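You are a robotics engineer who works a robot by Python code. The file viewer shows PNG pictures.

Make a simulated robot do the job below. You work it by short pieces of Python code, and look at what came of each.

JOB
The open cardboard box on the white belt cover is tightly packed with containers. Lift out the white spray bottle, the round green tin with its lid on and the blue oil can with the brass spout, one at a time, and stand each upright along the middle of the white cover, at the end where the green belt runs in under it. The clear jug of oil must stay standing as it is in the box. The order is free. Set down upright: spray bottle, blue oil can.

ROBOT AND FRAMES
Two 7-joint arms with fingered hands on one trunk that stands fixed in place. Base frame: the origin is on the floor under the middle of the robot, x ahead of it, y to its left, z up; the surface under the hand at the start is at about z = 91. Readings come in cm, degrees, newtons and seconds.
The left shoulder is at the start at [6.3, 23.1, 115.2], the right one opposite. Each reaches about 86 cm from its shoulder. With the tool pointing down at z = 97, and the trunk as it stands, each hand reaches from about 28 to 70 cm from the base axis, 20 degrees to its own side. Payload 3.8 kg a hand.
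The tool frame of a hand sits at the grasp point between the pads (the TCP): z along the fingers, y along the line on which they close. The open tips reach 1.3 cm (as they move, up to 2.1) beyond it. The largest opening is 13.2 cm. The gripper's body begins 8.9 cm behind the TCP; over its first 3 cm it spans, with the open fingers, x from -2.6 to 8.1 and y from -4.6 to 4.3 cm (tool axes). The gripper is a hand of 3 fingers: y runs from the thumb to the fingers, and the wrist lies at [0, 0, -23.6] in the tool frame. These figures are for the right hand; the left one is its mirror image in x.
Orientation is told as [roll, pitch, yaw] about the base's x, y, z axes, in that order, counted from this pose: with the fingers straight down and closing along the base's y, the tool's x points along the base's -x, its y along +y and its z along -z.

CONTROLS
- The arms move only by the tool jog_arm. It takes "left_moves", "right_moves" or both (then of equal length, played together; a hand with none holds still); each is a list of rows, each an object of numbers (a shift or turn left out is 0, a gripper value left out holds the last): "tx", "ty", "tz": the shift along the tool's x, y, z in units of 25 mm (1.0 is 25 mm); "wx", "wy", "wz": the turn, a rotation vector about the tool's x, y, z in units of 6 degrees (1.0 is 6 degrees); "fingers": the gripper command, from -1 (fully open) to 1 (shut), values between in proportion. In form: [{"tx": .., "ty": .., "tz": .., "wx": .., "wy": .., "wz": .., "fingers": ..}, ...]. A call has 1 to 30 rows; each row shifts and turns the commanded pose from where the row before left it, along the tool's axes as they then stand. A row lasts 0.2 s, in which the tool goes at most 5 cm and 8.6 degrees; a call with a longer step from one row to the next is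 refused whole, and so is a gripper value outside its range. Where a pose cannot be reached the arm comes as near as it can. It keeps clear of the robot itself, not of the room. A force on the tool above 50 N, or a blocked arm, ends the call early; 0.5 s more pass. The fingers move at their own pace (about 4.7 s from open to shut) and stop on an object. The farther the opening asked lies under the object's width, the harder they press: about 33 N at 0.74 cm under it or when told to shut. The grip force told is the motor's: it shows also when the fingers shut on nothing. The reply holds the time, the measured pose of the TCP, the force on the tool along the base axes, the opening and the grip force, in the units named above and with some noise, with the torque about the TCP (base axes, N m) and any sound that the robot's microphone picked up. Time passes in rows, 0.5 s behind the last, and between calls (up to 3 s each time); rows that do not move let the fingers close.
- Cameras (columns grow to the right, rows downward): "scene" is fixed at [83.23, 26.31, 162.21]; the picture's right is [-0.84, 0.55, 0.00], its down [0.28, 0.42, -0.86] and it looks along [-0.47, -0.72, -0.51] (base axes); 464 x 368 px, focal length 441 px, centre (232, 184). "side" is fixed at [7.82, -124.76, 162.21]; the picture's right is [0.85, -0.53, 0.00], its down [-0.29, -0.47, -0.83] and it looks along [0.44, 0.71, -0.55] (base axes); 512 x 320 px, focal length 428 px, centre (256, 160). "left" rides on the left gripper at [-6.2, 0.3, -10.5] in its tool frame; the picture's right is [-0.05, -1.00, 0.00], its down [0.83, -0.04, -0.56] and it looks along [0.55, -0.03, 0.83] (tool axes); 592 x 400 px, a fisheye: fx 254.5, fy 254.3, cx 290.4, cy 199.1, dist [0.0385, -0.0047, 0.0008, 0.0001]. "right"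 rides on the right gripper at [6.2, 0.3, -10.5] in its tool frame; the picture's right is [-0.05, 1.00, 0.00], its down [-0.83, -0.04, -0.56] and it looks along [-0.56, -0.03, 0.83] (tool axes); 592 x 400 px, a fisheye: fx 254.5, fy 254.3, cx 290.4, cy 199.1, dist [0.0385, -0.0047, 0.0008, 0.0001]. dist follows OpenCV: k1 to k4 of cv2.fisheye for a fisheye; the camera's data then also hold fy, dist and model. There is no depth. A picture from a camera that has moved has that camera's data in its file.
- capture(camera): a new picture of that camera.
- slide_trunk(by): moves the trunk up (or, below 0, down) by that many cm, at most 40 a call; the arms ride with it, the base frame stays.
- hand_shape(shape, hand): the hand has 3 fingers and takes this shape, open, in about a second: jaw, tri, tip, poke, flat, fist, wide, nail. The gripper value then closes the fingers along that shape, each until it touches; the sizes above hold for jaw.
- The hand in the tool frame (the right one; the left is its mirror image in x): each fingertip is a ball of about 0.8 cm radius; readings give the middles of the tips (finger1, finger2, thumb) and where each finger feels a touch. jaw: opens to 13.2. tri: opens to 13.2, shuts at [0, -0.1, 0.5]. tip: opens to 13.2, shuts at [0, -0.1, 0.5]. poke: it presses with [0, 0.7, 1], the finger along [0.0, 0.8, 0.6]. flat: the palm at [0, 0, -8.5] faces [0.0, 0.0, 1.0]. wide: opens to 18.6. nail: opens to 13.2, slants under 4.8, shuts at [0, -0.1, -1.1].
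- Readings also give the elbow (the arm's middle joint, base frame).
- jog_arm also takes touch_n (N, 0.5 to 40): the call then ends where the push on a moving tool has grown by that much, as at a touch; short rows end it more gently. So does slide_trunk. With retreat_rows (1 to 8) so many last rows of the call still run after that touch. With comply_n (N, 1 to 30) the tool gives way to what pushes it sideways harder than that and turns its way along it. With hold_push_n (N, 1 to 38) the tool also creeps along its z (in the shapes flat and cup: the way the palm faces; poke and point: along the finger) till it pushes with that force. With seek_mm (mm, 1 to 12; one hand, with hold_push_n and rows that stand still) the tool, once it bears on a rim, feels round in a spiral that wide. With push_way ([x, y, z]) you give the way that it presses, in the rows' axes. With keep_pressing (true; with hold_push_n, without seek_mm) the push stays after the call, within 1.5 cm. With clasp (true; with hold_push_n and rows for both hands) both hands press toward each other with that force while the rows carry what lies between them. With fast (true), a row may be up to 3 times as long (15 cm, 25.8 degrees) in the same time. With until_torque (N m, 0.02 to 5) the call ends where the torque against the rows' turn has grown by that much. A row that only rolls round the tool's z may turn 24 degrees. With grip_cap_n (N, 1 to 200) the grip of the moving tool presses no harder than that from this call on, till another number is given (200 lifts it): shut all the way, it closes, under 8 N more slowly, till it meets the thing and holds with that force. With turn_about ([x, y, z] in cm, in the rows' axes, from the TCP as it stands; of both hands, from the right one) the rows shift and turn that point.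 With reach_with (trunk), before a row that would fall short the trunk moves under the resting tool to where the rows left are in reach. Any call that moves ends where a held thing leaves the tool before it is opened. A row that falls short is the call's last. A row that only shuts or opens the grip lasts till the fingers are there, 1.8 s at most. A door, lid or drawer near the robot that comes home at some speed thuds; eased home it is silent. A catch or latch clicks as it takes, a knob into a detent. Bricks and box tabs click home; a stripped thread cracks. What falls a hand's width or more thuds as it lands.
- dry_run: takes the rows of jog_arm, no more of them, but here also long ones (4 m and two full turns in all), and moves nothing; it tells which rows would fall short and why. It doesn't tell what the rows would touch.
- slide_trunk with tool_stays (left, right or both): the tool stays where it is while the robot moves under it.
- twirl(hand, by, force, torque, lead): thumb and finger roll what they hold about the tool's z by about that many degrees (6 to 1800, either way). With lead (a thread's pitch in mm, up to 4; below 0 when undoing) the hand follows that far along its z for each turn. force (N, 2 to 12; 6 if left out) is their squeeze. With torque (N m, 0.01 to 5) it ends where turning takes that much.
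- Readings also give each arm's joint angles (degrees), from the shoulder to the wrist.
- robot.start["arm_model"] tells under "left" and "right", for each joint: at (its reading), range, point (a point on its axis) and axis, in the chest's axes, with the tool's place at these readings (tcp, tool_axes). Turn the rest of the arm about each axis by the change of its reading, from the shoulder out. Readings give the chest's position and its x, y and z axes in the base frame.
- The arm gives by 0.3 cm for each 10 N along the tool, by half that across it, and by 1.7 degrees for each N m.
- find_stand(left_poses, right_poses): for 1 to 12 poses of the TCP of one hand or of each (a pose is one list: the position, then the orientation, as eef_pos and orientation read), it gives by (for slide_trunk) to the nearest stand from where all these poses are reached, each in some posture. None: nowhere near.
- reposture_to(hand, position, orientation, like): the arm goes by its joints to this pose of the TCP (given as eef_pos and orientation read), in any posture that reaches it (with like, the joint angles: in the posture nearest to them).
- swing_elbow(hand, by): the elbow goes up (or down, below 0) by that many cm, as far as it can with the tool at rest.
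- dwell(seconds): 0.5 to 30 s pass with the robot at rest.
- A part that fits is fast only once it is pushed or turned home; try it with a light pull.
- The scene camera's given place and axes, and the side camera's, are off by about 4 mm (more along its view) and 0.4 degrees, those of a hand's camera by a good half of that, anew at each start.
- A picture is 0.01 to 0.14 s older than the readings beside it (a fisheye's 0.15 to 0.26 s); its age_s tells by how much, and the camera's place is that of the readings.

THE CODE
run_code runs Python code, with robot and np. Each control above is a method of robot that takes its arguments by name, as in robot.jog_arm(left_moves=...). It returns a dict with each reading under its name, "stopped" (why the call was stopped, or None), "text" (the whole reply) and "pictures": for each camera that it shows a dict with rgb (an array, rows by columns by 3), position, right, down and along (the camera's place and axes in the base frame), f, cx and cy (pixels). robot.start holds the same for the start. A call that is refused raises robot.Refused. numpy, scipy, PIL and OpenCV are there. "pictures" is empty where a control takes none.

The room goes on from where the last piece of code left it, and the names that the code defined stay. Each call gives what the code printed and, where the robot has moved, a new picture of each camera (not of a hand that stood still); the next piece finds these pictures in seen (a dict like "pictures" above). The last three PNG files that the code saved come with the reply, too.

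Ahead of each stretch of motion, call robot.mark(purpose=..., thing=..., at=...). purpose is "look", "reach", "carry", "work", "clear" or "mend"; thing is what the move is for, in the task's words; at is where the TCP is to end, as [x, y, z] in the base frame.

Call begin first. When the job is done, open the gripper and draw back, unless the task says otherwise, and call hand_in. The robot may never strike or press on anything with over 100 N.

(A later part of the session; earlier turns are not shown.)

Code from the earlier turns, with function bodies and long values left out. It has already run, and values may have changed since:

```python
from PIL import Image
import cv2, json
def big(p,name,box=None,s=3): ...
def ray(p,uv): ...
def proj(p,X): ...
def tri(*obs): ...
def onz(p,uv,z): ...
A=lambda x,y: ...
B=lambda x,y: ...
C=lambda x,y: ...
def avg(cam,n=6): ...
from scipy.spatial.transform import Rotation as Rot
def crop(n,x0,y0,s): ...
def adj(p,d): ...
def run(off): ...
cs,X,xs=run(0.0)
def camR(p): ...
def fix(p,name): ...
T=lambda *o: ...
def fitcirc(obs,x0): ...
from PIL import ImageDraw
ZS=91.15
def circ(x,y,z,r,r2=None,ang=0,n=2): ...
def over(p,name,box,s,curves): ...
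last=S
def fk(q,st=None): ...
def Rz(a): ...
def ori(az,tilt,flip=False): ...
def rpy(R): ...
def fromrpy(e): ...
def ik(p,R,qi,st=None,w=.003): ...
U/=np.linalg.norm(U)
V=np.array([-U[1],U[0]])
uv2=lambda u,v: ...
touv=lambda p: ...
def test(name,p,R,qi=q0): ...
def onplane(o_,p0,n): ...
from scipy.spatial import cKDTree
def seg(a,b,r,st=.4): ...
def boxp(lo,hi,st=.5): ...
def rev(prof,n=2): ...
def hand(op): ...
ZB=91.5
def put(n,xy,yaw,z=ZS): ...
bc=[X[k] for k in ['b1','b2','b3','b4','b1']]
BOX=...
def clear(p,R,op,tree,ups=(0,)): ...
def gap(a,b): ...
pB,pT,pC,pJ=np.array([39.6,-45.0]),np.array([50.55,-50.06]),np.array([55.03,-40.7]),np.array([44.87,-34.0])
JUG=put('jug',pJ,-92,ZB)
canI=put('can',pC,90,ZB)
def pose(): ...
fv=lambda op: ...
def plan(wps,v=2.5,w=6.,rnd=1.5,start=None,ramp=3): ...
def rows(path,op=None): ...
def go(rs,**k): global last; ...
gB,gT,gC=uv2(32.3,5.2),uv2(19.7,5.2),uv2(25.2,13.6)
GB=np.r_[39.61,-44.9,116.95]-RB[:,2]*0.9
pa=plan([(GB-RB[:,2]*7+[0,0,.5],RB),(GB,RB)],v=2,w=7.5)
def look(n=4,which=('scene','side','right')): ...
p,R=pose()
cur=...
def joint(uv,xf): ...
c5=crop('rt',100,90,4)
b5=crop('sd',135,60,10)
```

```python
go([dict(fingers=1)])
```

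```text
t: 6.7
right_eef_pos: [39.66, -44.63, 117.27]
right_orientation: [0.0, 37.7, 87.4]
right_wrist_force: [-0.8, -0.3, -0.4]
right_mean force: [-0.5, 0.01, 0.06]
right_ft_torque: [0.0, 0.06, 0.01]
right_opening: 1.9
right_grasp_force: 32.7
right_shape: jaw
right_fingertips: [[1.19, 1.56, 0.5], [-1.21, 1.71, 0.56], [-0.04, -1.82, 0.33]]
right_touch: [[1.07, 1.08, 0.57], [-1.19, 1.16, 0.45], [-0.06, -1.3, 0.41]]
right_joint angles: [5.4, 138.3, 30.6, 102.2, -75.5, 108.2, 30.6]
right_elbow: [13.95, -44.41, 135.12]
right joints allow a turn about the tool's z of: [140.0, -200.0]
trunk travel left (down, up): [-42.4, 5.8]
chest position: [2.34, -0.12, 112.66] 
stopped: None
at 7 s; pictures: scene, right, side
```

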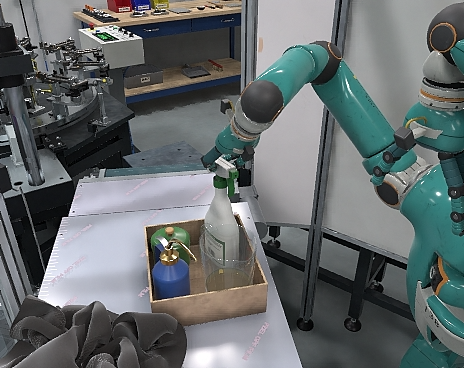

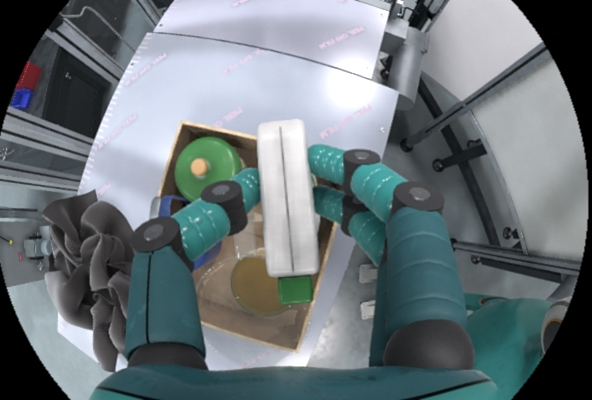

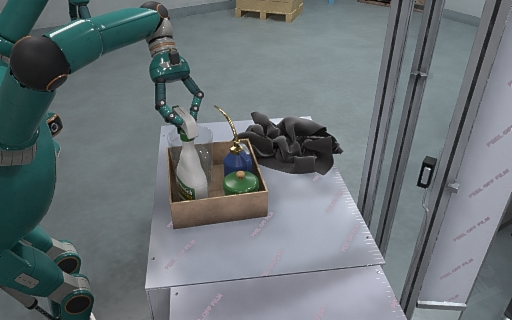

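```python
pg,Rg=pose(); picG=seen['right']
RB2=Rz(72.5)@Rg; PB=np.r_[gB,0]+Rz(72.5)@(pg-np.r_[pB,0])-[0,0,.35]
robot.mark(purpose='carry',thing='white spray bottle',at=PB.tolist())
go(rows(plan([(pg+[0,0,10.3],Rg)],v=1.4)))
```

```text
t: 9.2
right_eef_pos: [39.58, -44.59, 127.64]
right_orientation: [0.1, 38.1, 87.4]
right_wrist_force: [0.1, 1.2, -8.0]
right_ft_torque: [0.01, 0.01, 0.02]
right_opening: 1.9
right_grasp_force: 32.6
right_shape: jaw
right_fingertips: [[1.19, 1.56, 0.5], [-1.21, 1.71, 0.56], [-0.04, -1.82, 0.33]]
right_touch: [[1.12, 1.1, 0.48], [-1.22, 1.21, 0.54], [0.0, -1.33, 0.4]]
right_joint angles: [8.7, 146.1, 32.1, 84.8, -73.5, 116.0, 16.0]
right_elbow: [13.39, -40.81, 138.25]
right joints allow a turn about the tool's z of: [150.0, -180.0]
trunk travel left (down, up): [-42.4, 5.8]
chest position: [2.38, -0.15, 112.66] 
stopped: None
at 9 s; pictures: scene, right, side
```

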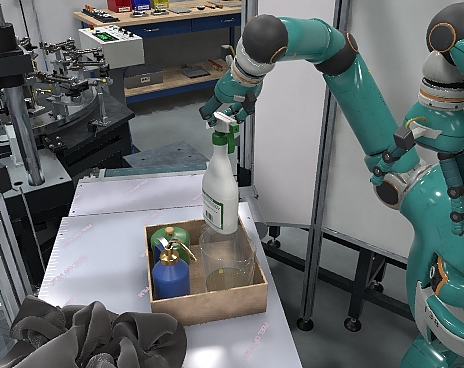

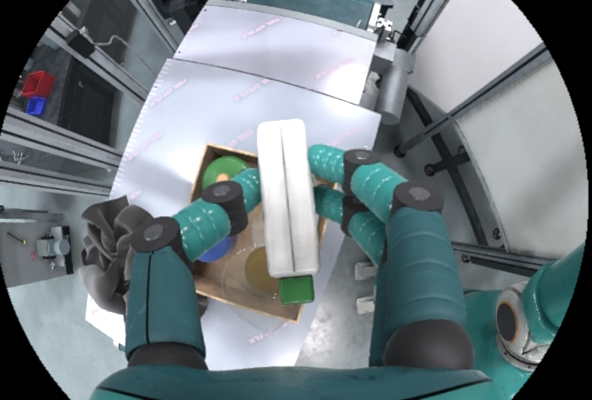

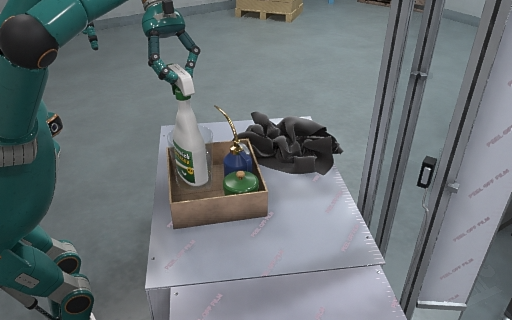

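```python
look(which=('scene','side'))
p,R=pose()
def held(P,p,R): return (P-pg)@Rg@R.T+p
cur=[held(circ(*pB,z,5.25,3.1,87.5,2.5),p,R) for z in [ZB+.3,101.5]]+[held(circ(*pB,112.3,1.65),p,R),circ(*pJ,106,5.95)]
over(cs['sc'],'a.png',(170,100,290,300),5,cur); over(cs['sd'],'b.png',(145,55,245,205),7,cur)
pa=plan([(p+[.2,-6.5,0],Rg),(np.r_[uv2(22,10),pg[2]+9.8],Rz(38)@Rg),(PB+[0,0,3.5],RB2),(PB+[0,0,1.2],RB2)],v=2.2,w=6)
envP=np.vstack([JUG,canI,put('tin',pT,0,ZB),BOX]); env=cKDTree(envP); b0=put('bottle',pB,87.5,ZB)
print(len(pa),[round(float(env.query(held(b0,*x))[0].min()),1) for x in pa])
print(robot.dry_run(right_moves=rows(pa))['text'])
```

```text
20 [1.0, 1.1, 1.2, 1.8, 2.7, 2.7, 2.6, 2.5, 2.4, 2.8, 3.9, 4.9, 6.0, 7.1, 8.2, 9.3, 10.2, 10.7, 10.9, 11.0]
every row is in reach
right fingertips at the last pose, as now bent (base frame): [[51.9, -73.1, 118.4], [50.1, -72.5, 116.9], [52.1, -69.5, 117.9]]
at 9 s; pictures: scene, side, a.png, b.png
```

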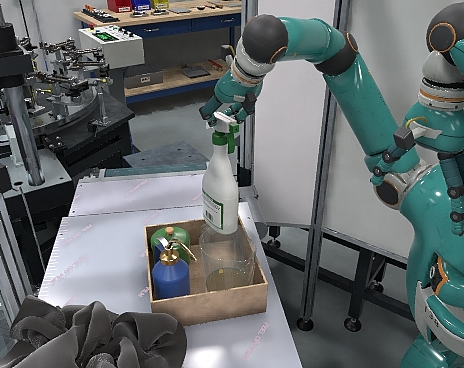

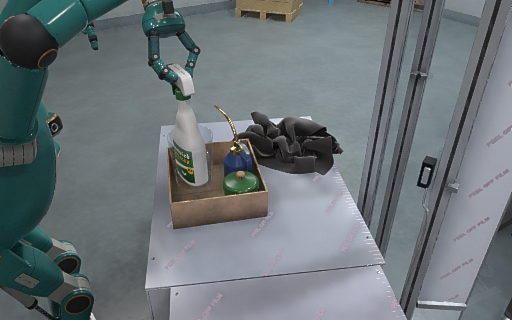

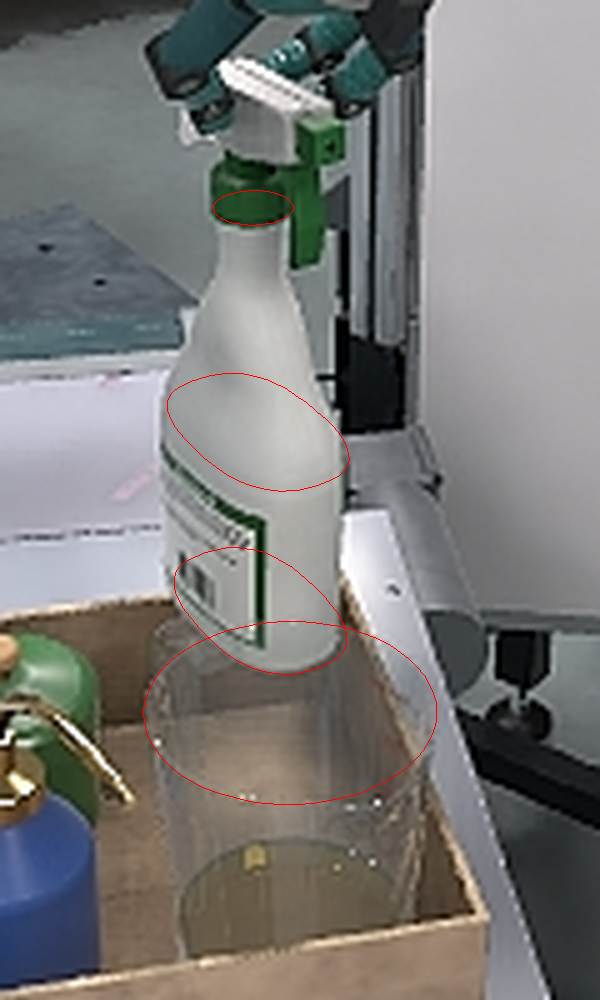

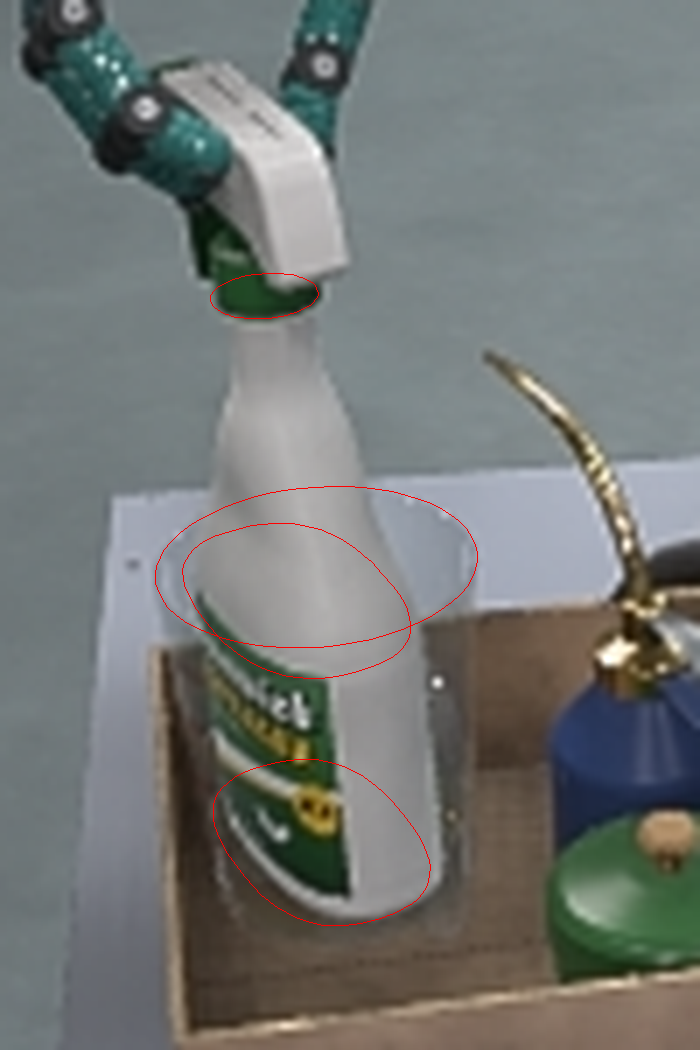

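```python
Rc=Rot.from_euler('y',.6,degrees=True).as_matrix()@Rg; RB2=Rz(72.5)@Rc
pa=plan([(p+[-.4,-6.5,0],Rc),(np.r_[uv2(22,10),pg[2]+9.8],Rz(38)@Rc),(PB+[0,0,3.5],RB2),(PB+[0,0,1.0],RB2)],v=2.2,w=6)
go(rows(pa))
if not last['stopped']:
    p,R=pose()
    go(rows([(p-[0,0,.25*i],R) for i in range(7)]),touch_n=5)
```

```text
t: 13.7
right_eef_pos: [51.36, -70.97, 118.72]
right_orientation: [1.2, 38.4, 160.8]
right_wrist_force: [-0.8, -0.1, 2.6]
right_ft_torque: [-0.04, 0.06, -0.02]
right_opening: 0.0
right_grasp_force: 29.1
right_shape: jaw
right_fingertips: [[1.25, 0.53, 0.53], [-1.22, 0.36, 0.57], [0.07, -0.76, 0.37]]
right_touch: [-, [-1.73, 2.3, -0.29], -]
right_joint angles: [-4.9, 121.6, 26.1, 48.2, -63.1, 68.7, -96.1]
right_elbow: [13.61, -51.34, 127.21]
right joints allow a turn about the tool's z of: [280.0, -70.0]
trunk travel left (down, up): [-42.3, 5.8]
chest position: [2.32, -0.09, 112.66]
stopped in row 20 (right hand): the held thing left the tool; the commanded pose is now the measured one 
stopped: stopped in row 20 (right hand): the held thing left the tool; the commanded pose is now the measured one
at 14 s; pictures: scene, right, side
```

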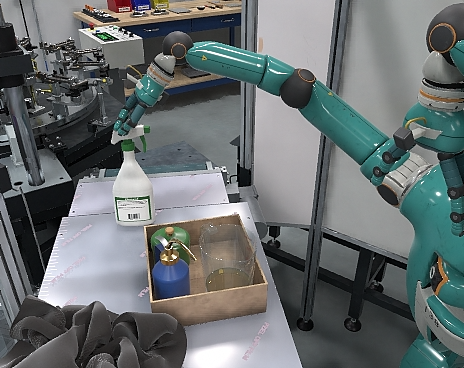

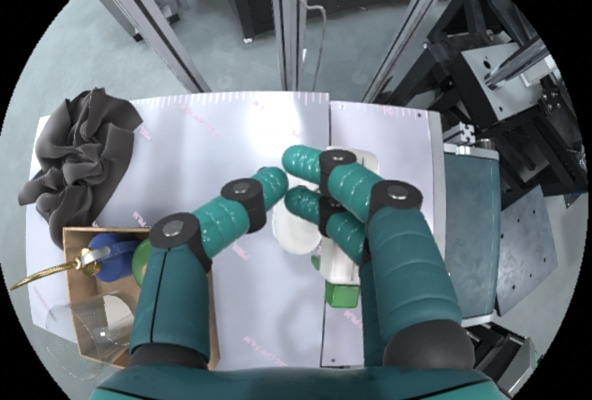

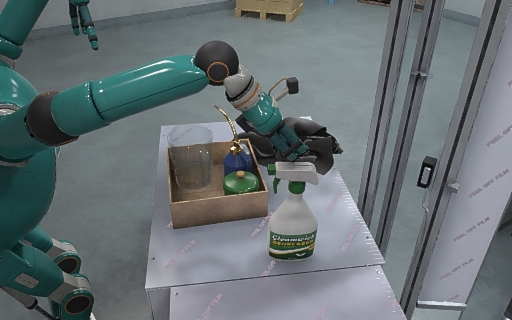

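```python
print(last['text'])
look()
r=robot.capture(camera='right'); print(r['text'])
cur=[circ(*gB,z,5.25,3.1,160,2.5) for z in [ZS+.3,101.2]]+[circ(*gB,112,1.65)]
over(cs['sc'],'a.png',(85,80,195,245),7,cur); over(cs['sd'],'b.png',(235,110,345,275),7,cur); over(cs['rt'],'c.png',(200,90,480,340),4,cur)
```

```text
t: 13.7
left_eef_pos: [29.92, -5.0, 126.39]
left_orientation: [0.0, -0.1, 0.0]
left_wrist_force: [-0.3, -0.4, -0.2]
left_ft_torque: [-0.03, -0.01, -0.02]
left_opening: 13.2
left_grasp_force: 0.1
left_shape: jaw
left_fingertips: [[-1.21, 7.44, 0.57], [1.21, 7.37, 0.52], [-0.02, -7.51, 0.39]]
left_joint angles: [156.0, 37.6, -71.5, 81.9, -43.2, 107.2, -0.2]
left_elbow: [27.91, 22.85, 139.34]
right_eef_pos: [51.36, -70.97, 118.72]
right_orientation: [1.2, 38.4, 160.8]
right_wrist_force: [-0.8, -0.1, 2.6]
right_ft_torque: [-0.04, 0.06, -0.02]
right_opening: 0.0
right_grasp_force: 29.1
right_shape: jaw
right_fingertips: [[1.25, 0.53, 0.53], [-1.22, 0.36, 0.57], [0.07, -0.76, 0.37]]
right_touch: [-, [-1.73, 2.3, -0.29], -]
right_joint angles: [-4.9, 121.6, 26.1, 48.2, -63.1, 68.7, -96.1]
right_elbow: [13.61, -51.34, 127.21]
right joints allow a turn about the tool's z of: [280.0, -70.0]
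trunk travel left (down, up): [-42.3, 5.8]
chest position: [2.32, -0.09, 112.66]
chest axes: [[0.9377, 0.0, -0.3473], [0.0, 1.0, -0.0002], [0.3473, 0.0002, 0.9377]]
stopped in row 20 (right hand): the held thing left the tool; the commanded pose is now the measured one
taken
at 14 s; pictures: a.png, b.png, c.png
```

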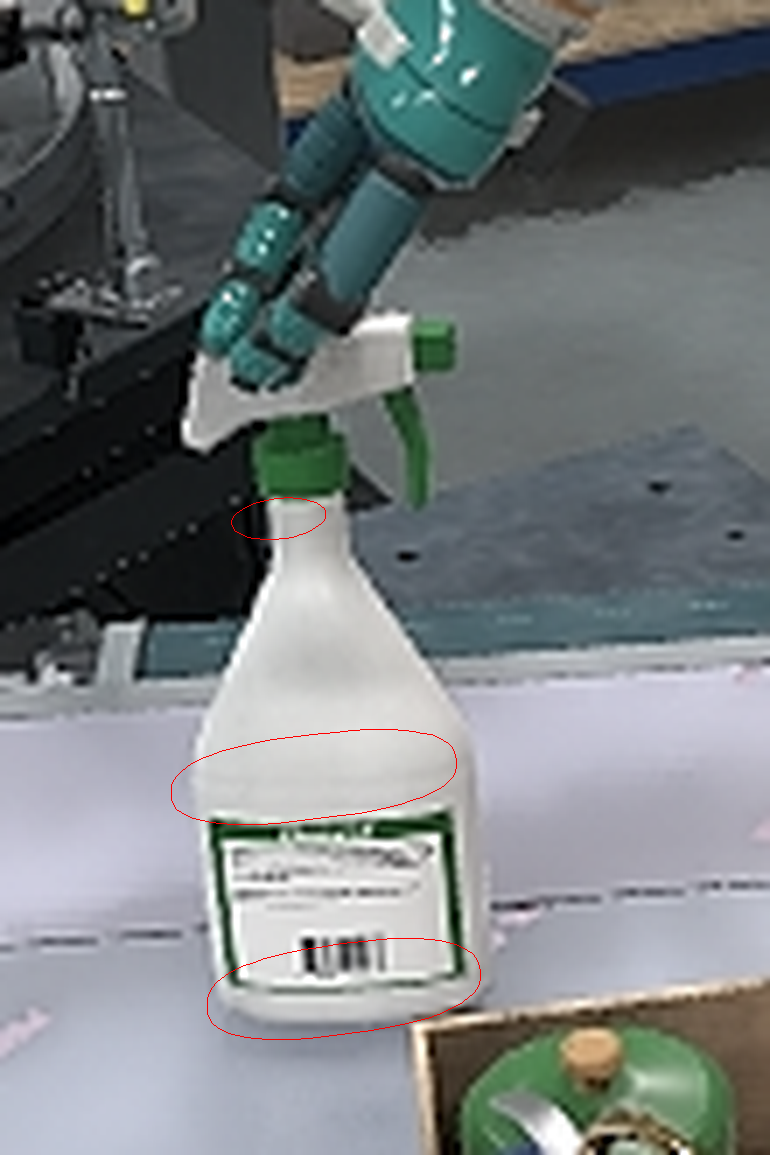

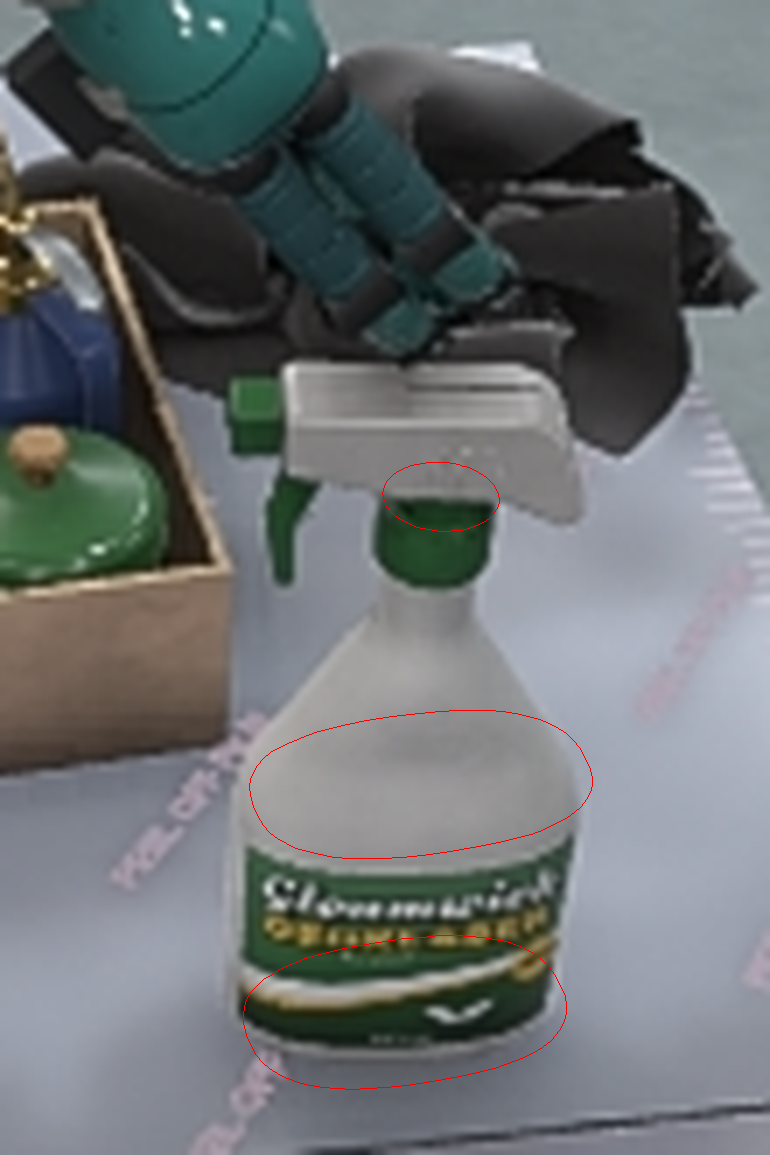

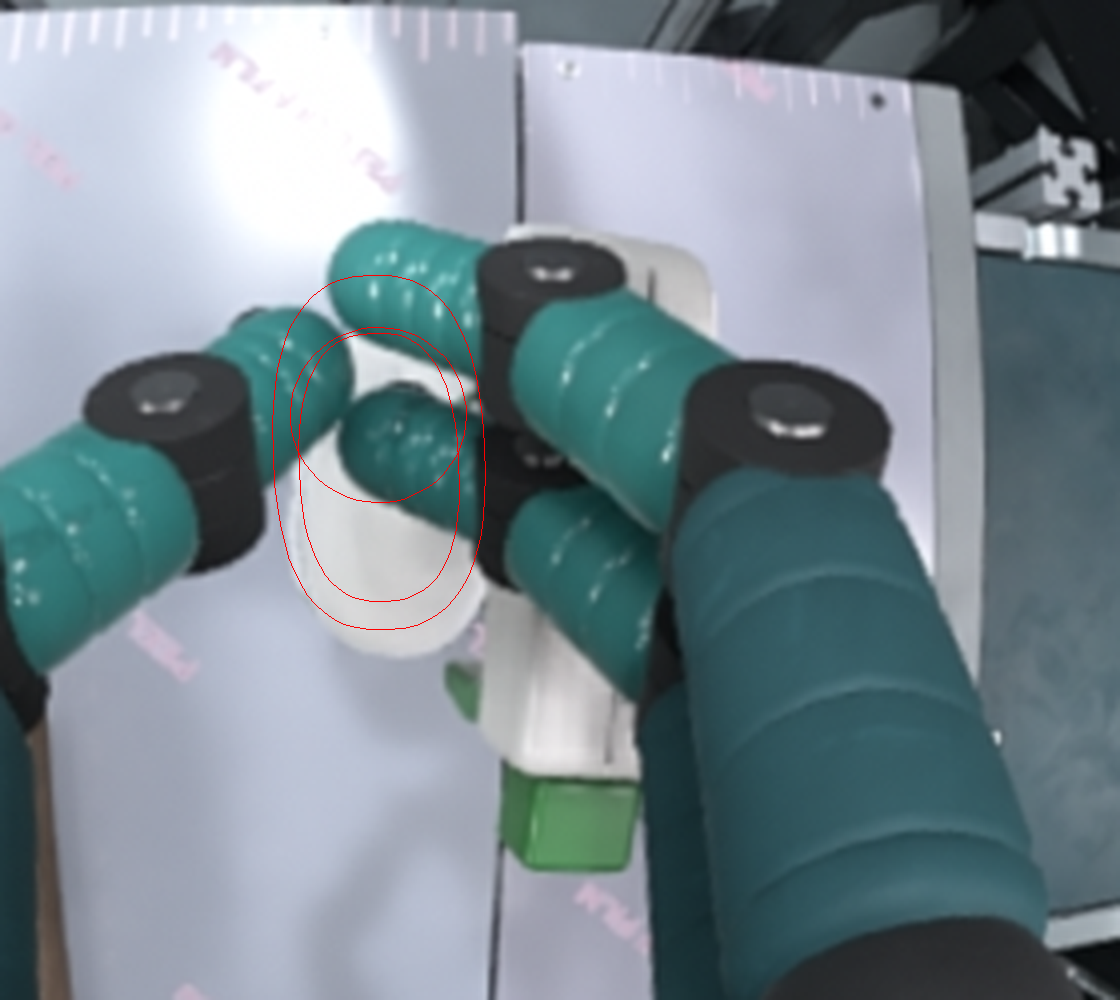

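```python
a6=crop('sc',85,80,7); b6=crop('sd',235,110,7); c6=crop('rt',200,90,4)
def show(n,x): print(n,x,touv(x[0]))
show('collar',T(a6(302,463),b6(433,540)))
show('trigger tip',T(a6(418,503),b6(284,582),c6(455,675)))
show('nozzle top +v',T(a6(456,332),b6(232,378),c6(532,868)))
show('nozzle top -v',T(a6(452,319),b6(230,420),c6(628,866)))
show('seam front',T(b6(298,391),c6(607,763)))
p,R=pose(); cpt=p+R@np.array([-1.73,2.3,-.29]); print(cpt,touv(cpt),touv(p))
print('base front edge',touv(onz(cs['sd'],b6(395,1060)[1],ZS+.2)),'back edge',touv(onz(cs['sc'],a6(350,1022)[1],ZS+.9)))
```

```text
collar (array([ 49.62, -73.57, 112.73]), [0.07, 0.07]) [31.47  2.31]
trigger tip (array([ 46.37, -70.97, 111.12]), [0.19, 0.21, 0.23]) [27.43  3.32]
nozzle top +v (array([ 44.68, -70.53, 117.93]), [0.24, 0.18, 0.12]) [25.71  3.02]
nozzle top -v (array([ 44.03, -71.81, 117.71]), [0.01, 0.09, 0.08]) [25.65  1.59]
seam front (array([ 45.8 , -72.09, 118.2 ]), [0.06, 0.06]) [27.38  2.07]
[ 49.1270633  -72.62091368 117.9103842 ] [30.63  2.97] [31.98  5.39]
base front edge [31.57  3.24] back edge [31.92  8.37]
at 14 s; pictures: none, as the robot has not moved
```

```python
p,R=pose(); V3=np.r_[V,0]; U3=np.r_[U,0]
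e=p+V3*4.6
robot.mark(purpose='mend',thing='white spray bottle',at=e.tolist())
go(rows(plan([(e,R)],v=.33)))
```

```text
t: 17.6
right_eef_pos: [53.22, -66.77, 118.6]
right_orientation: [0.9, 38.3, 160.5]
right_wrist_force: [1.0, 0.2, -0.7]
right_ft_torque: [0.01, -0.01, -0.03]
right_opening: 0.03
right_grasp_force: 0.0
right_shape: jaw
right_fingertips: [[1.22, 0.5, 0.6], [-1.17, 0.61, 0.64], [0.0, -1.09, 0.4]]
right_joint angles: [-0.6, 121.8, 24.8, 57.6, -67.8, 67.6, -86.3]
right_elbow: [13.36, -51.01, 127.8]
right joints allow a turn about the tool's z of: [280.0, -80.0]
trunk travel left (down, up): [-42.3, 5.8]
chest position: [2.34, -0.11, 112.66] 
stopped: None
at 18 s; pictures: scene, right, side
```

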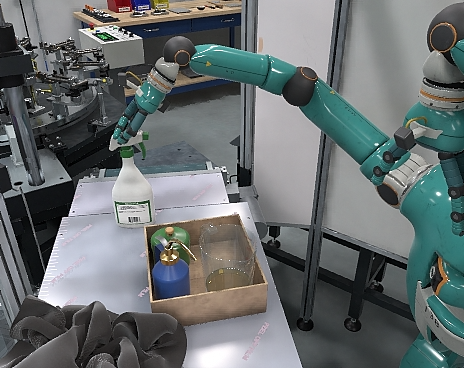

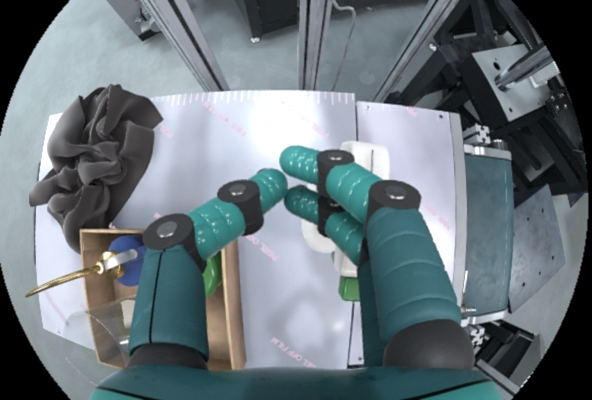

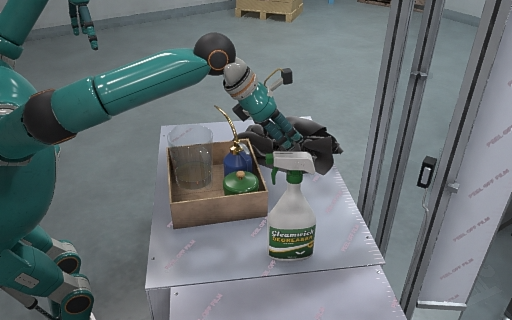

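```python
look(); cs2=dict(cs)
gB=uv2(31.6,5.9)
cur=[circ(*gB,z,5.25,3.1,153,2.5) for z in [ZS+.3,101.2]]+[circ(*gB,112,1.65),np.array(bc)]
over(cs['sc'],'a.png',(85,110,205,305),6,cur); over(cs['sd'],'b.png',(210,130,330,275),8,cur); over(cs['rt'],'c.png',(20,120,420,390),3,cur)
```

```text
at 18 s; pictures: a.png, b.png, c.png
```

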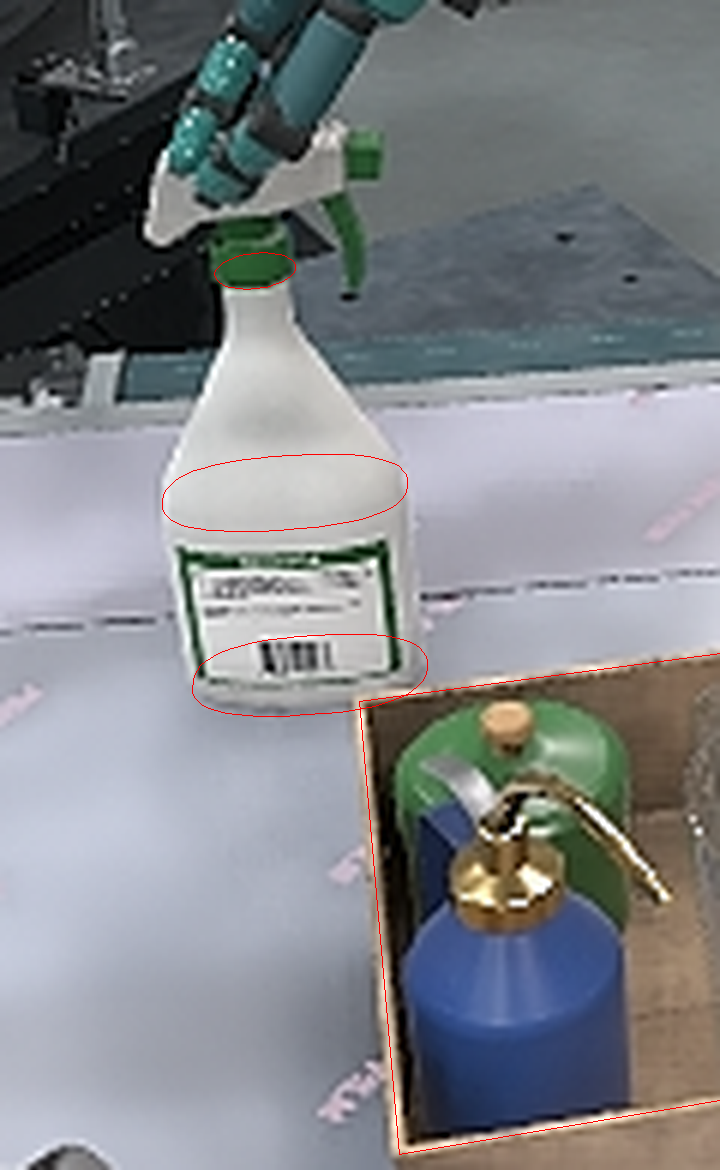

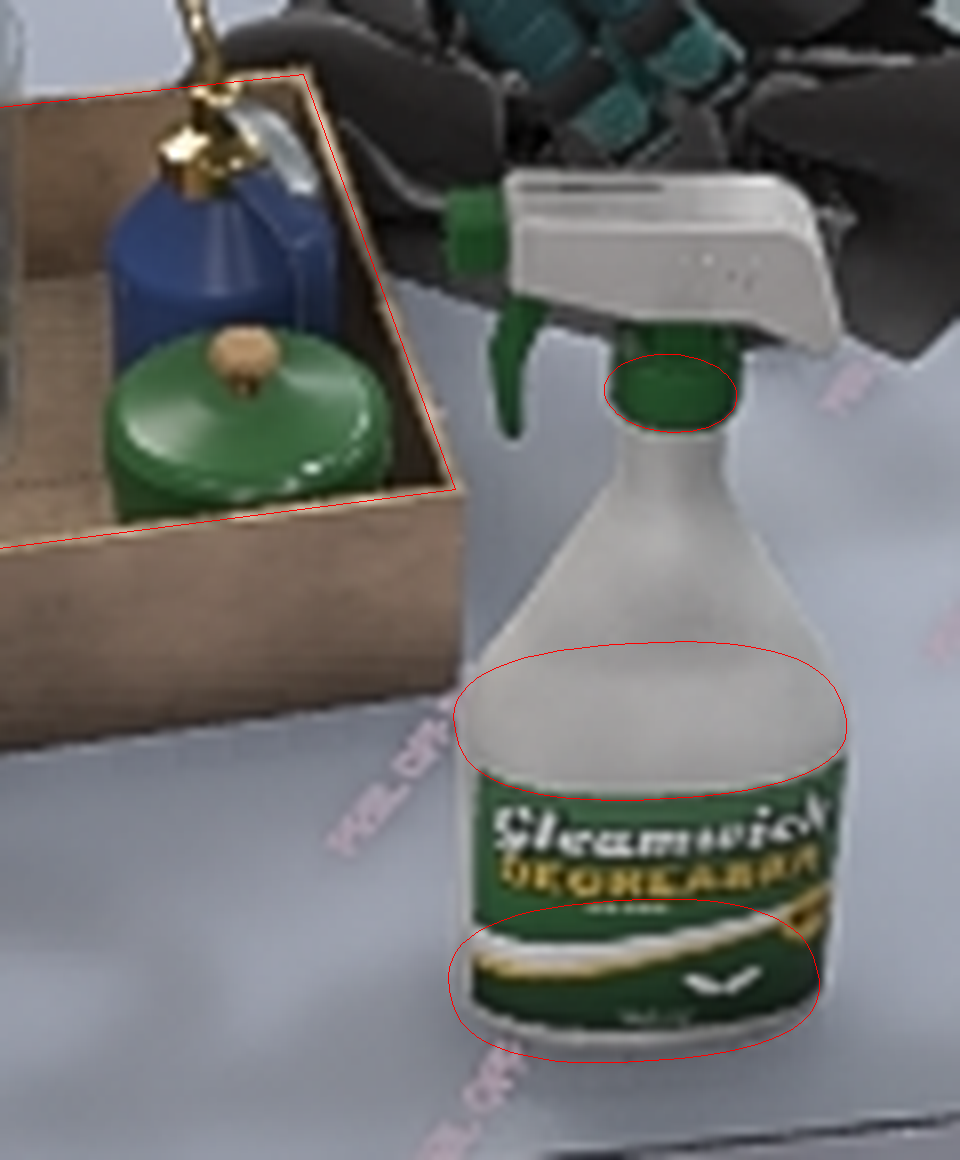

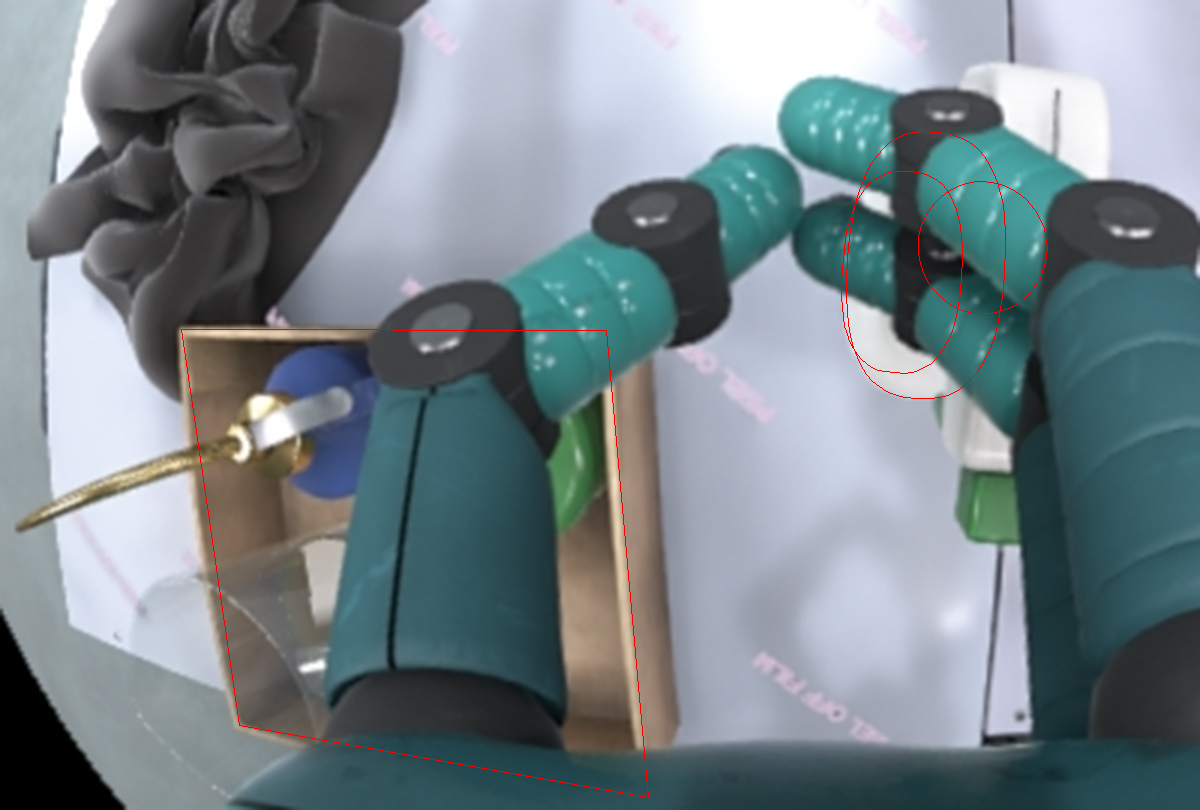

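```python
gB=uv2(31.75,5.9); Bf=put('bottle',gB,153)
def hand(op):
    y=op/2+.85; zt=.5
    pip=(np.interp(y,[.8,3.9,7.45],[4.5,5.6,5.6]),np.interp(y,[.8,3.9,7.45],[-4.1,-4.85,-4.65])); dip=(y+np.interp(y,[.8,3.9,7.45],[1.75,.9,-.5]),np.interp(y,[.8,3.9,7.45],[-.8,-1.6,-1.6]))
    o=[]
    for x,s in [(1.2,1),(-1.2,1),(0,-1)]:
        o+=[seg([x,s*2.6,-8.5],[x,s*pip[0],pip[1]],1.05),seg([x,s*pip[0],pip[1]],[x,s*dip[0],dip[1]],.93),seg([x,s*dip[0],dip[1]],[x,s*y,zt],.82)]
    b=boxp([-1.8,-3.6,-13.8],[1.8,3.6,-9.5],1); o.append(np.c_[b,np.ones(len(b))])
    for lo,hi in [([2.8,-1.5,-14],[8.3,1.8,-10.2]),([-4.9,-1.5,-13.5],[-2.8,1.5,-10.2])]:
        b=boxp(lo,hi,1); o.append(np.c_[b,np.zeros(len(b))])
    o+=[seg([0,0,-14],[0,0,-18],3.2,1),seg([0,0,-21],[0,0,-24],4.6,1)]
    return np.vstack(o)
RT=ori(24.6,0); AT=np.r_[pT,103.0]
p,R=pose()
pa=plan([(p+V3*3+[0,0,1.2],ori(-27,34,True)),(np.r_[pT+[0,-1.5],112],ori(-125,6,True)),(AT+[0,0,3.5],RT),(AT,RT)],v=2,w=7.5)
env=cKDTree(np.vstack([JUG,canI,put('tin',pT,0,ZB),BOX,Bf]))
rs=rows(pa)
for r in rs[2:]: r['fingers']=fv(9.8)
print(len(rs),[float(clear(p,R,np.clip(.56*(i-2),0,9.8),env)) for i,(p,R) in enumerate(pa)])
print([float(clear(np.r_[pT,z],RT,9.6,env)) for z in [102,100,99,98,97,96]])
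print(robot.dry_run(right_moves=rs+[dict(tz=7/2.5)])['text'])
```

```text
24 [-0.43, -0.14, 0.8, 1.93, 2.84, 3.4, 3.67, 4.1, 4.69, 5.56, 6.63, 7.79, 8.97, 10.05, 10.02, 8.6, 7.23, 5.87, 4.53, 3.39, 2.14, 1.46, 1.21, 1.14, 1.14]
[1.2, 0.45, 0.36, 0.25, 0.15, 0.15]
every row is in reach
right fingertips at the last pose, as now bent (base frame): [[49.3, -50.1, 95.4], [51.4, -49.1, 95.4], [51.0, -51.1, 95.7]]
at 18 s; pictures: scene, side
```

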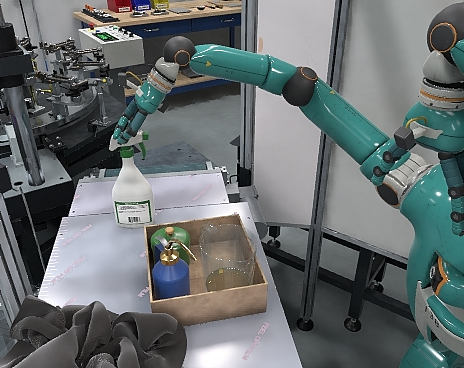

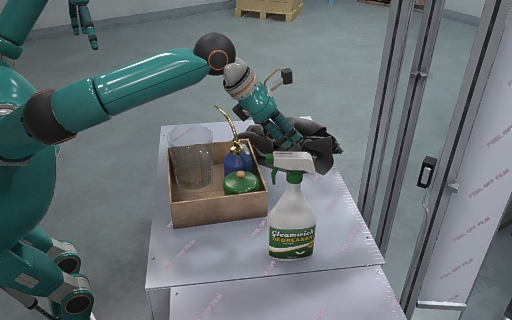

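```python
AT=np.r_[pT,102.0]; p,R=pose()
pa=plan([(p+V3*3+[0,0,1.2],ori(-27,34,True)),(np.r_[pT+[0,-1.5],112],ori(-125,6,True)),(AT+[0,0,4.5],RT),(AT,RT)],v=2,w=7.5)
rs=rows(pa)
for r in rs[2:]: r['fingers']=fv(9.6)
robot.mark(purpose='reach',thing='round green tin',at=[*map(float,pT),96.0])
go(rs)
look(); cs3=dict(cs); p,R=pose()
tips=[p+R@np.array(t) for t in last['right_fingertips']]
cur=[circ(*pT,99,4.42),circ(*pT,91.5,4.2),np.array(bc)]+[[t] for t in tips]+[circ(t[0],t[1],99.1,.85) for t in tips]
over(cs['rt'],'a.png',(110,80,470,330),4,cur); over(cs['sd'],'b.png',(205,135,285,215),10,cur); over(cs['sc'],'c.png',(130,185,220,275),10,cur)
```

```text
t: 23.0
right_eef_pos: [50.57, -50.11, 102.04]
right_orientation: [0.0, 0.1, 24.8]
right_wrist_force: [-1.0, 0.3, 1.4]
right_ft_torque: [0.0, -0.01, -0.01]
right_opening: 9.29
right_grasp_force: 0.2
right_shape: jaw
right_fingertips: [[1.25, 5.51, 0.52], [-1.18, 5.57, 0.52], [0.03, -5.75, 0.4]]
right_joint angles: [-29.9, 137.9, 30.7, 65.1, -45.8, 79.9, 60.8]
right_elbow: [21.39, -45.74, 129.33]
right joints allow a turn about the tool's z of: [120.0, -240.0]
trunk travel left (down, up): [-42.3, 5.8]
chest position: [2.32, -0.11, 112.72] 
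stopped: None
at 23 s; pictures: scene, right, side, a.png, b.png, c.png
```

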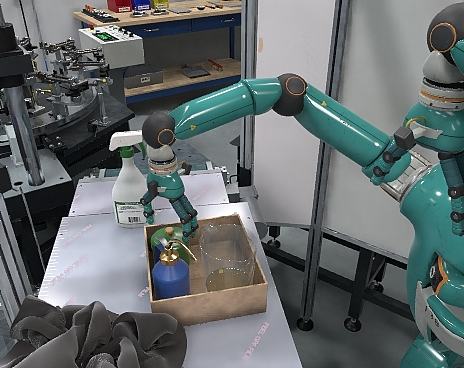

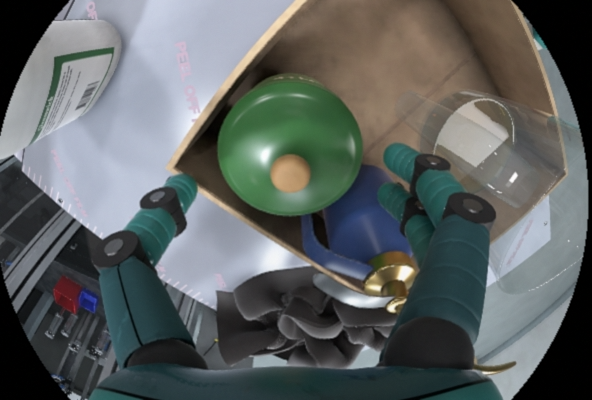

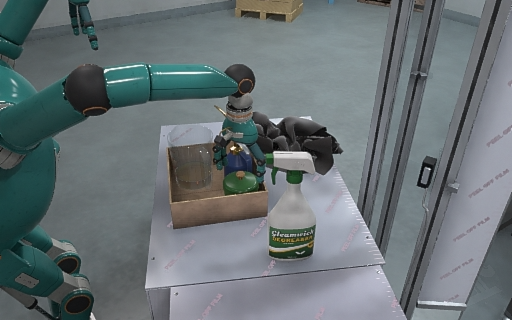

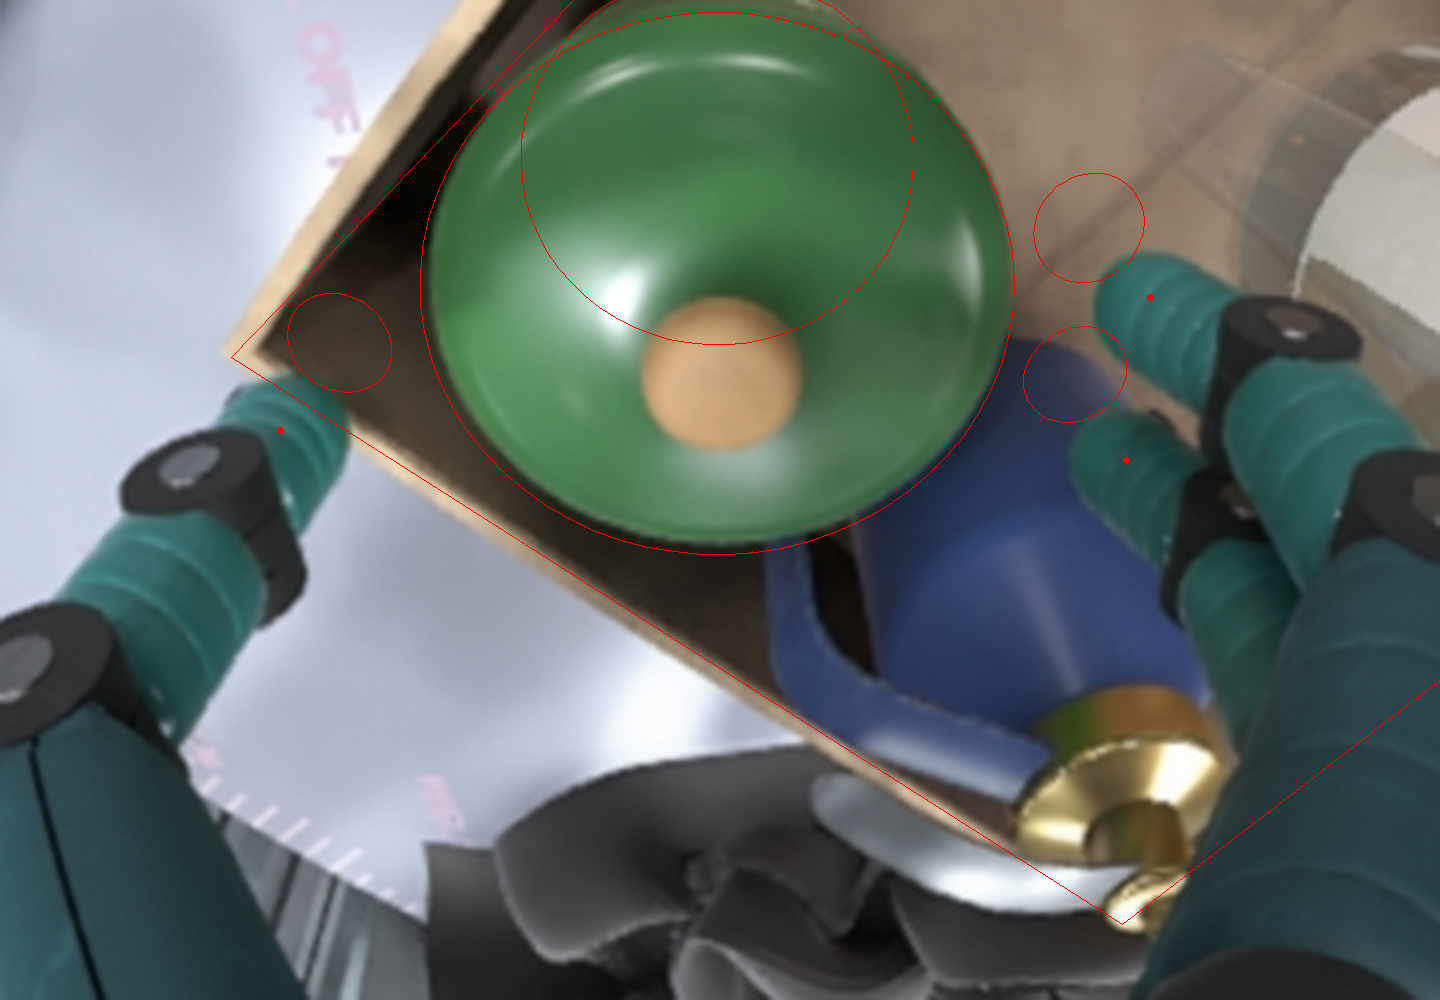

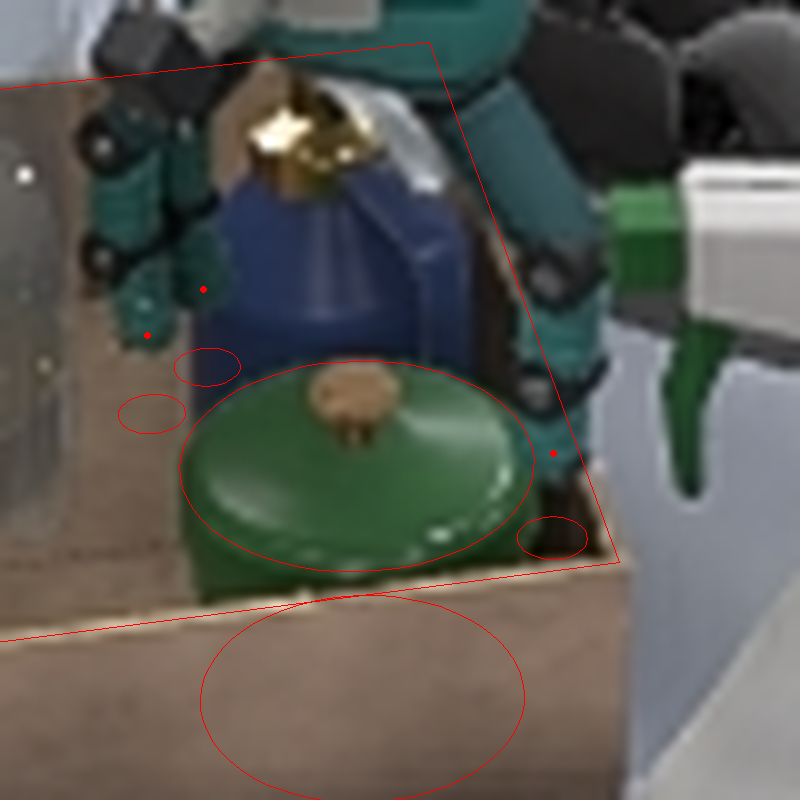

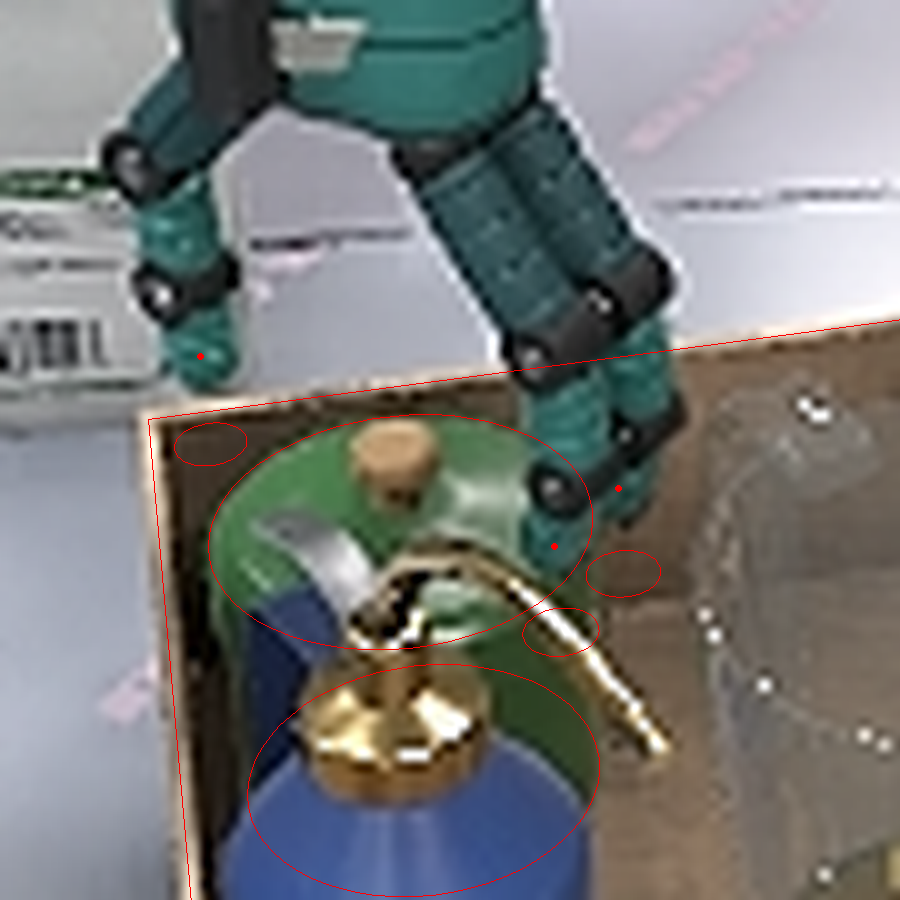

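```python
def ortho(pic,c,z,half,name,curves=(),s=60):
    n=int(2*half*s); g=(np.arange(n)+.5)/s-half
    GX,GY=np.meshgrid(g,-g); d=np.stack([c[0]+GX,c[1]+GY,z+0*GX],-1)-pic['position']
    x,y,zz=d@pic['right'],d@pic['down'],d@pic['along']
    r=np.hypot(x,y); t=np.arctan2(r,zz); k=pic['dist']; td=t*(1+k[0]*t**2+k[1]*t**4+k[2]*t**6+k[3]*t**8)
    im=cv2.remap(pic['rgb'],(pic['cx']+pic['f']*td*x/r-.5).astype(np.float32),(pic['cy']+pic['fy']*td*y/r-.5).astype(np.float32),cv2.INTER_CUBIC)
    im=Image.fromarray(im); dr=ImageDraw.Draw(im)
    for cv in curves: dr.line([((q[0]-c[0]+half)*s,(half-(q[1]-c[1]))*s) for q in cv],fill='red')
    im.save(name)
ortho(cs['rt'],pT,99.1,8.5,'a.png',[circ(*pT,99,4.42)]+[circ(t[0],t[1],99.1,.85) for t in tips])
c7=crop('rt',110,80,4); a7=crop('sc',130,185,10); b7=crop('sd',205,135,10)
tl=lambda x:(R.T@(x-p)).round(2)
print('inner corner',tl(onz(cs['rt'],c7(259,353)[1],99.1)))
for o in [c7(380,180),c7(500,20),c7(450,480),c7(700,645)]: print(' wall',tl(onz(cs['rt'],o[1],99.1)))
k=T(c7(721,373),a7(395,452),b7(356,391)); print('knob',k,tl(k[0]))
for o in [c7(430,275),c7(1012,280),c7(720,543)]: print(' lid',tl(onz(cs['rt'],o[1],98.7)))
print('thumb dip',tl(T(c7(188,464),b7(535,390))[0]),'pip',tl(T(c7(18,666),b7(545,278))[0]))
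print('thumb dip other side',joint(a7(160,295),-.95),joint(a7(124,165),-.95))
```

```text
inner corner [-0.01 -7.15  2.94]
 wall [ 2.52 -4.54  2.94]
 wall [ 4.55 -2.52  2.95]
 wall [-2.57 -4.47  2.94]
 wall [-6.41 -0.63  2.93]
knob (array([ 50.48, -50.09, 101.15]), [0.13, 0.05, 0.1]) [0.07 0.06 0.89]
 lid [ 0.86 -4.21  3.34]
 lid [0.28 4.51 3.34]
 lid [-4.41 -0.15  3.33]
thumb dip [ 0.95 -5.75 -1.96] pip [ 1.01 -6.06 -5.25]
thumb dip other side [-0.95 -5.82 -1.91] [-0.95 -6.44 -5.27]
at 23 s; pictures: a.png
```

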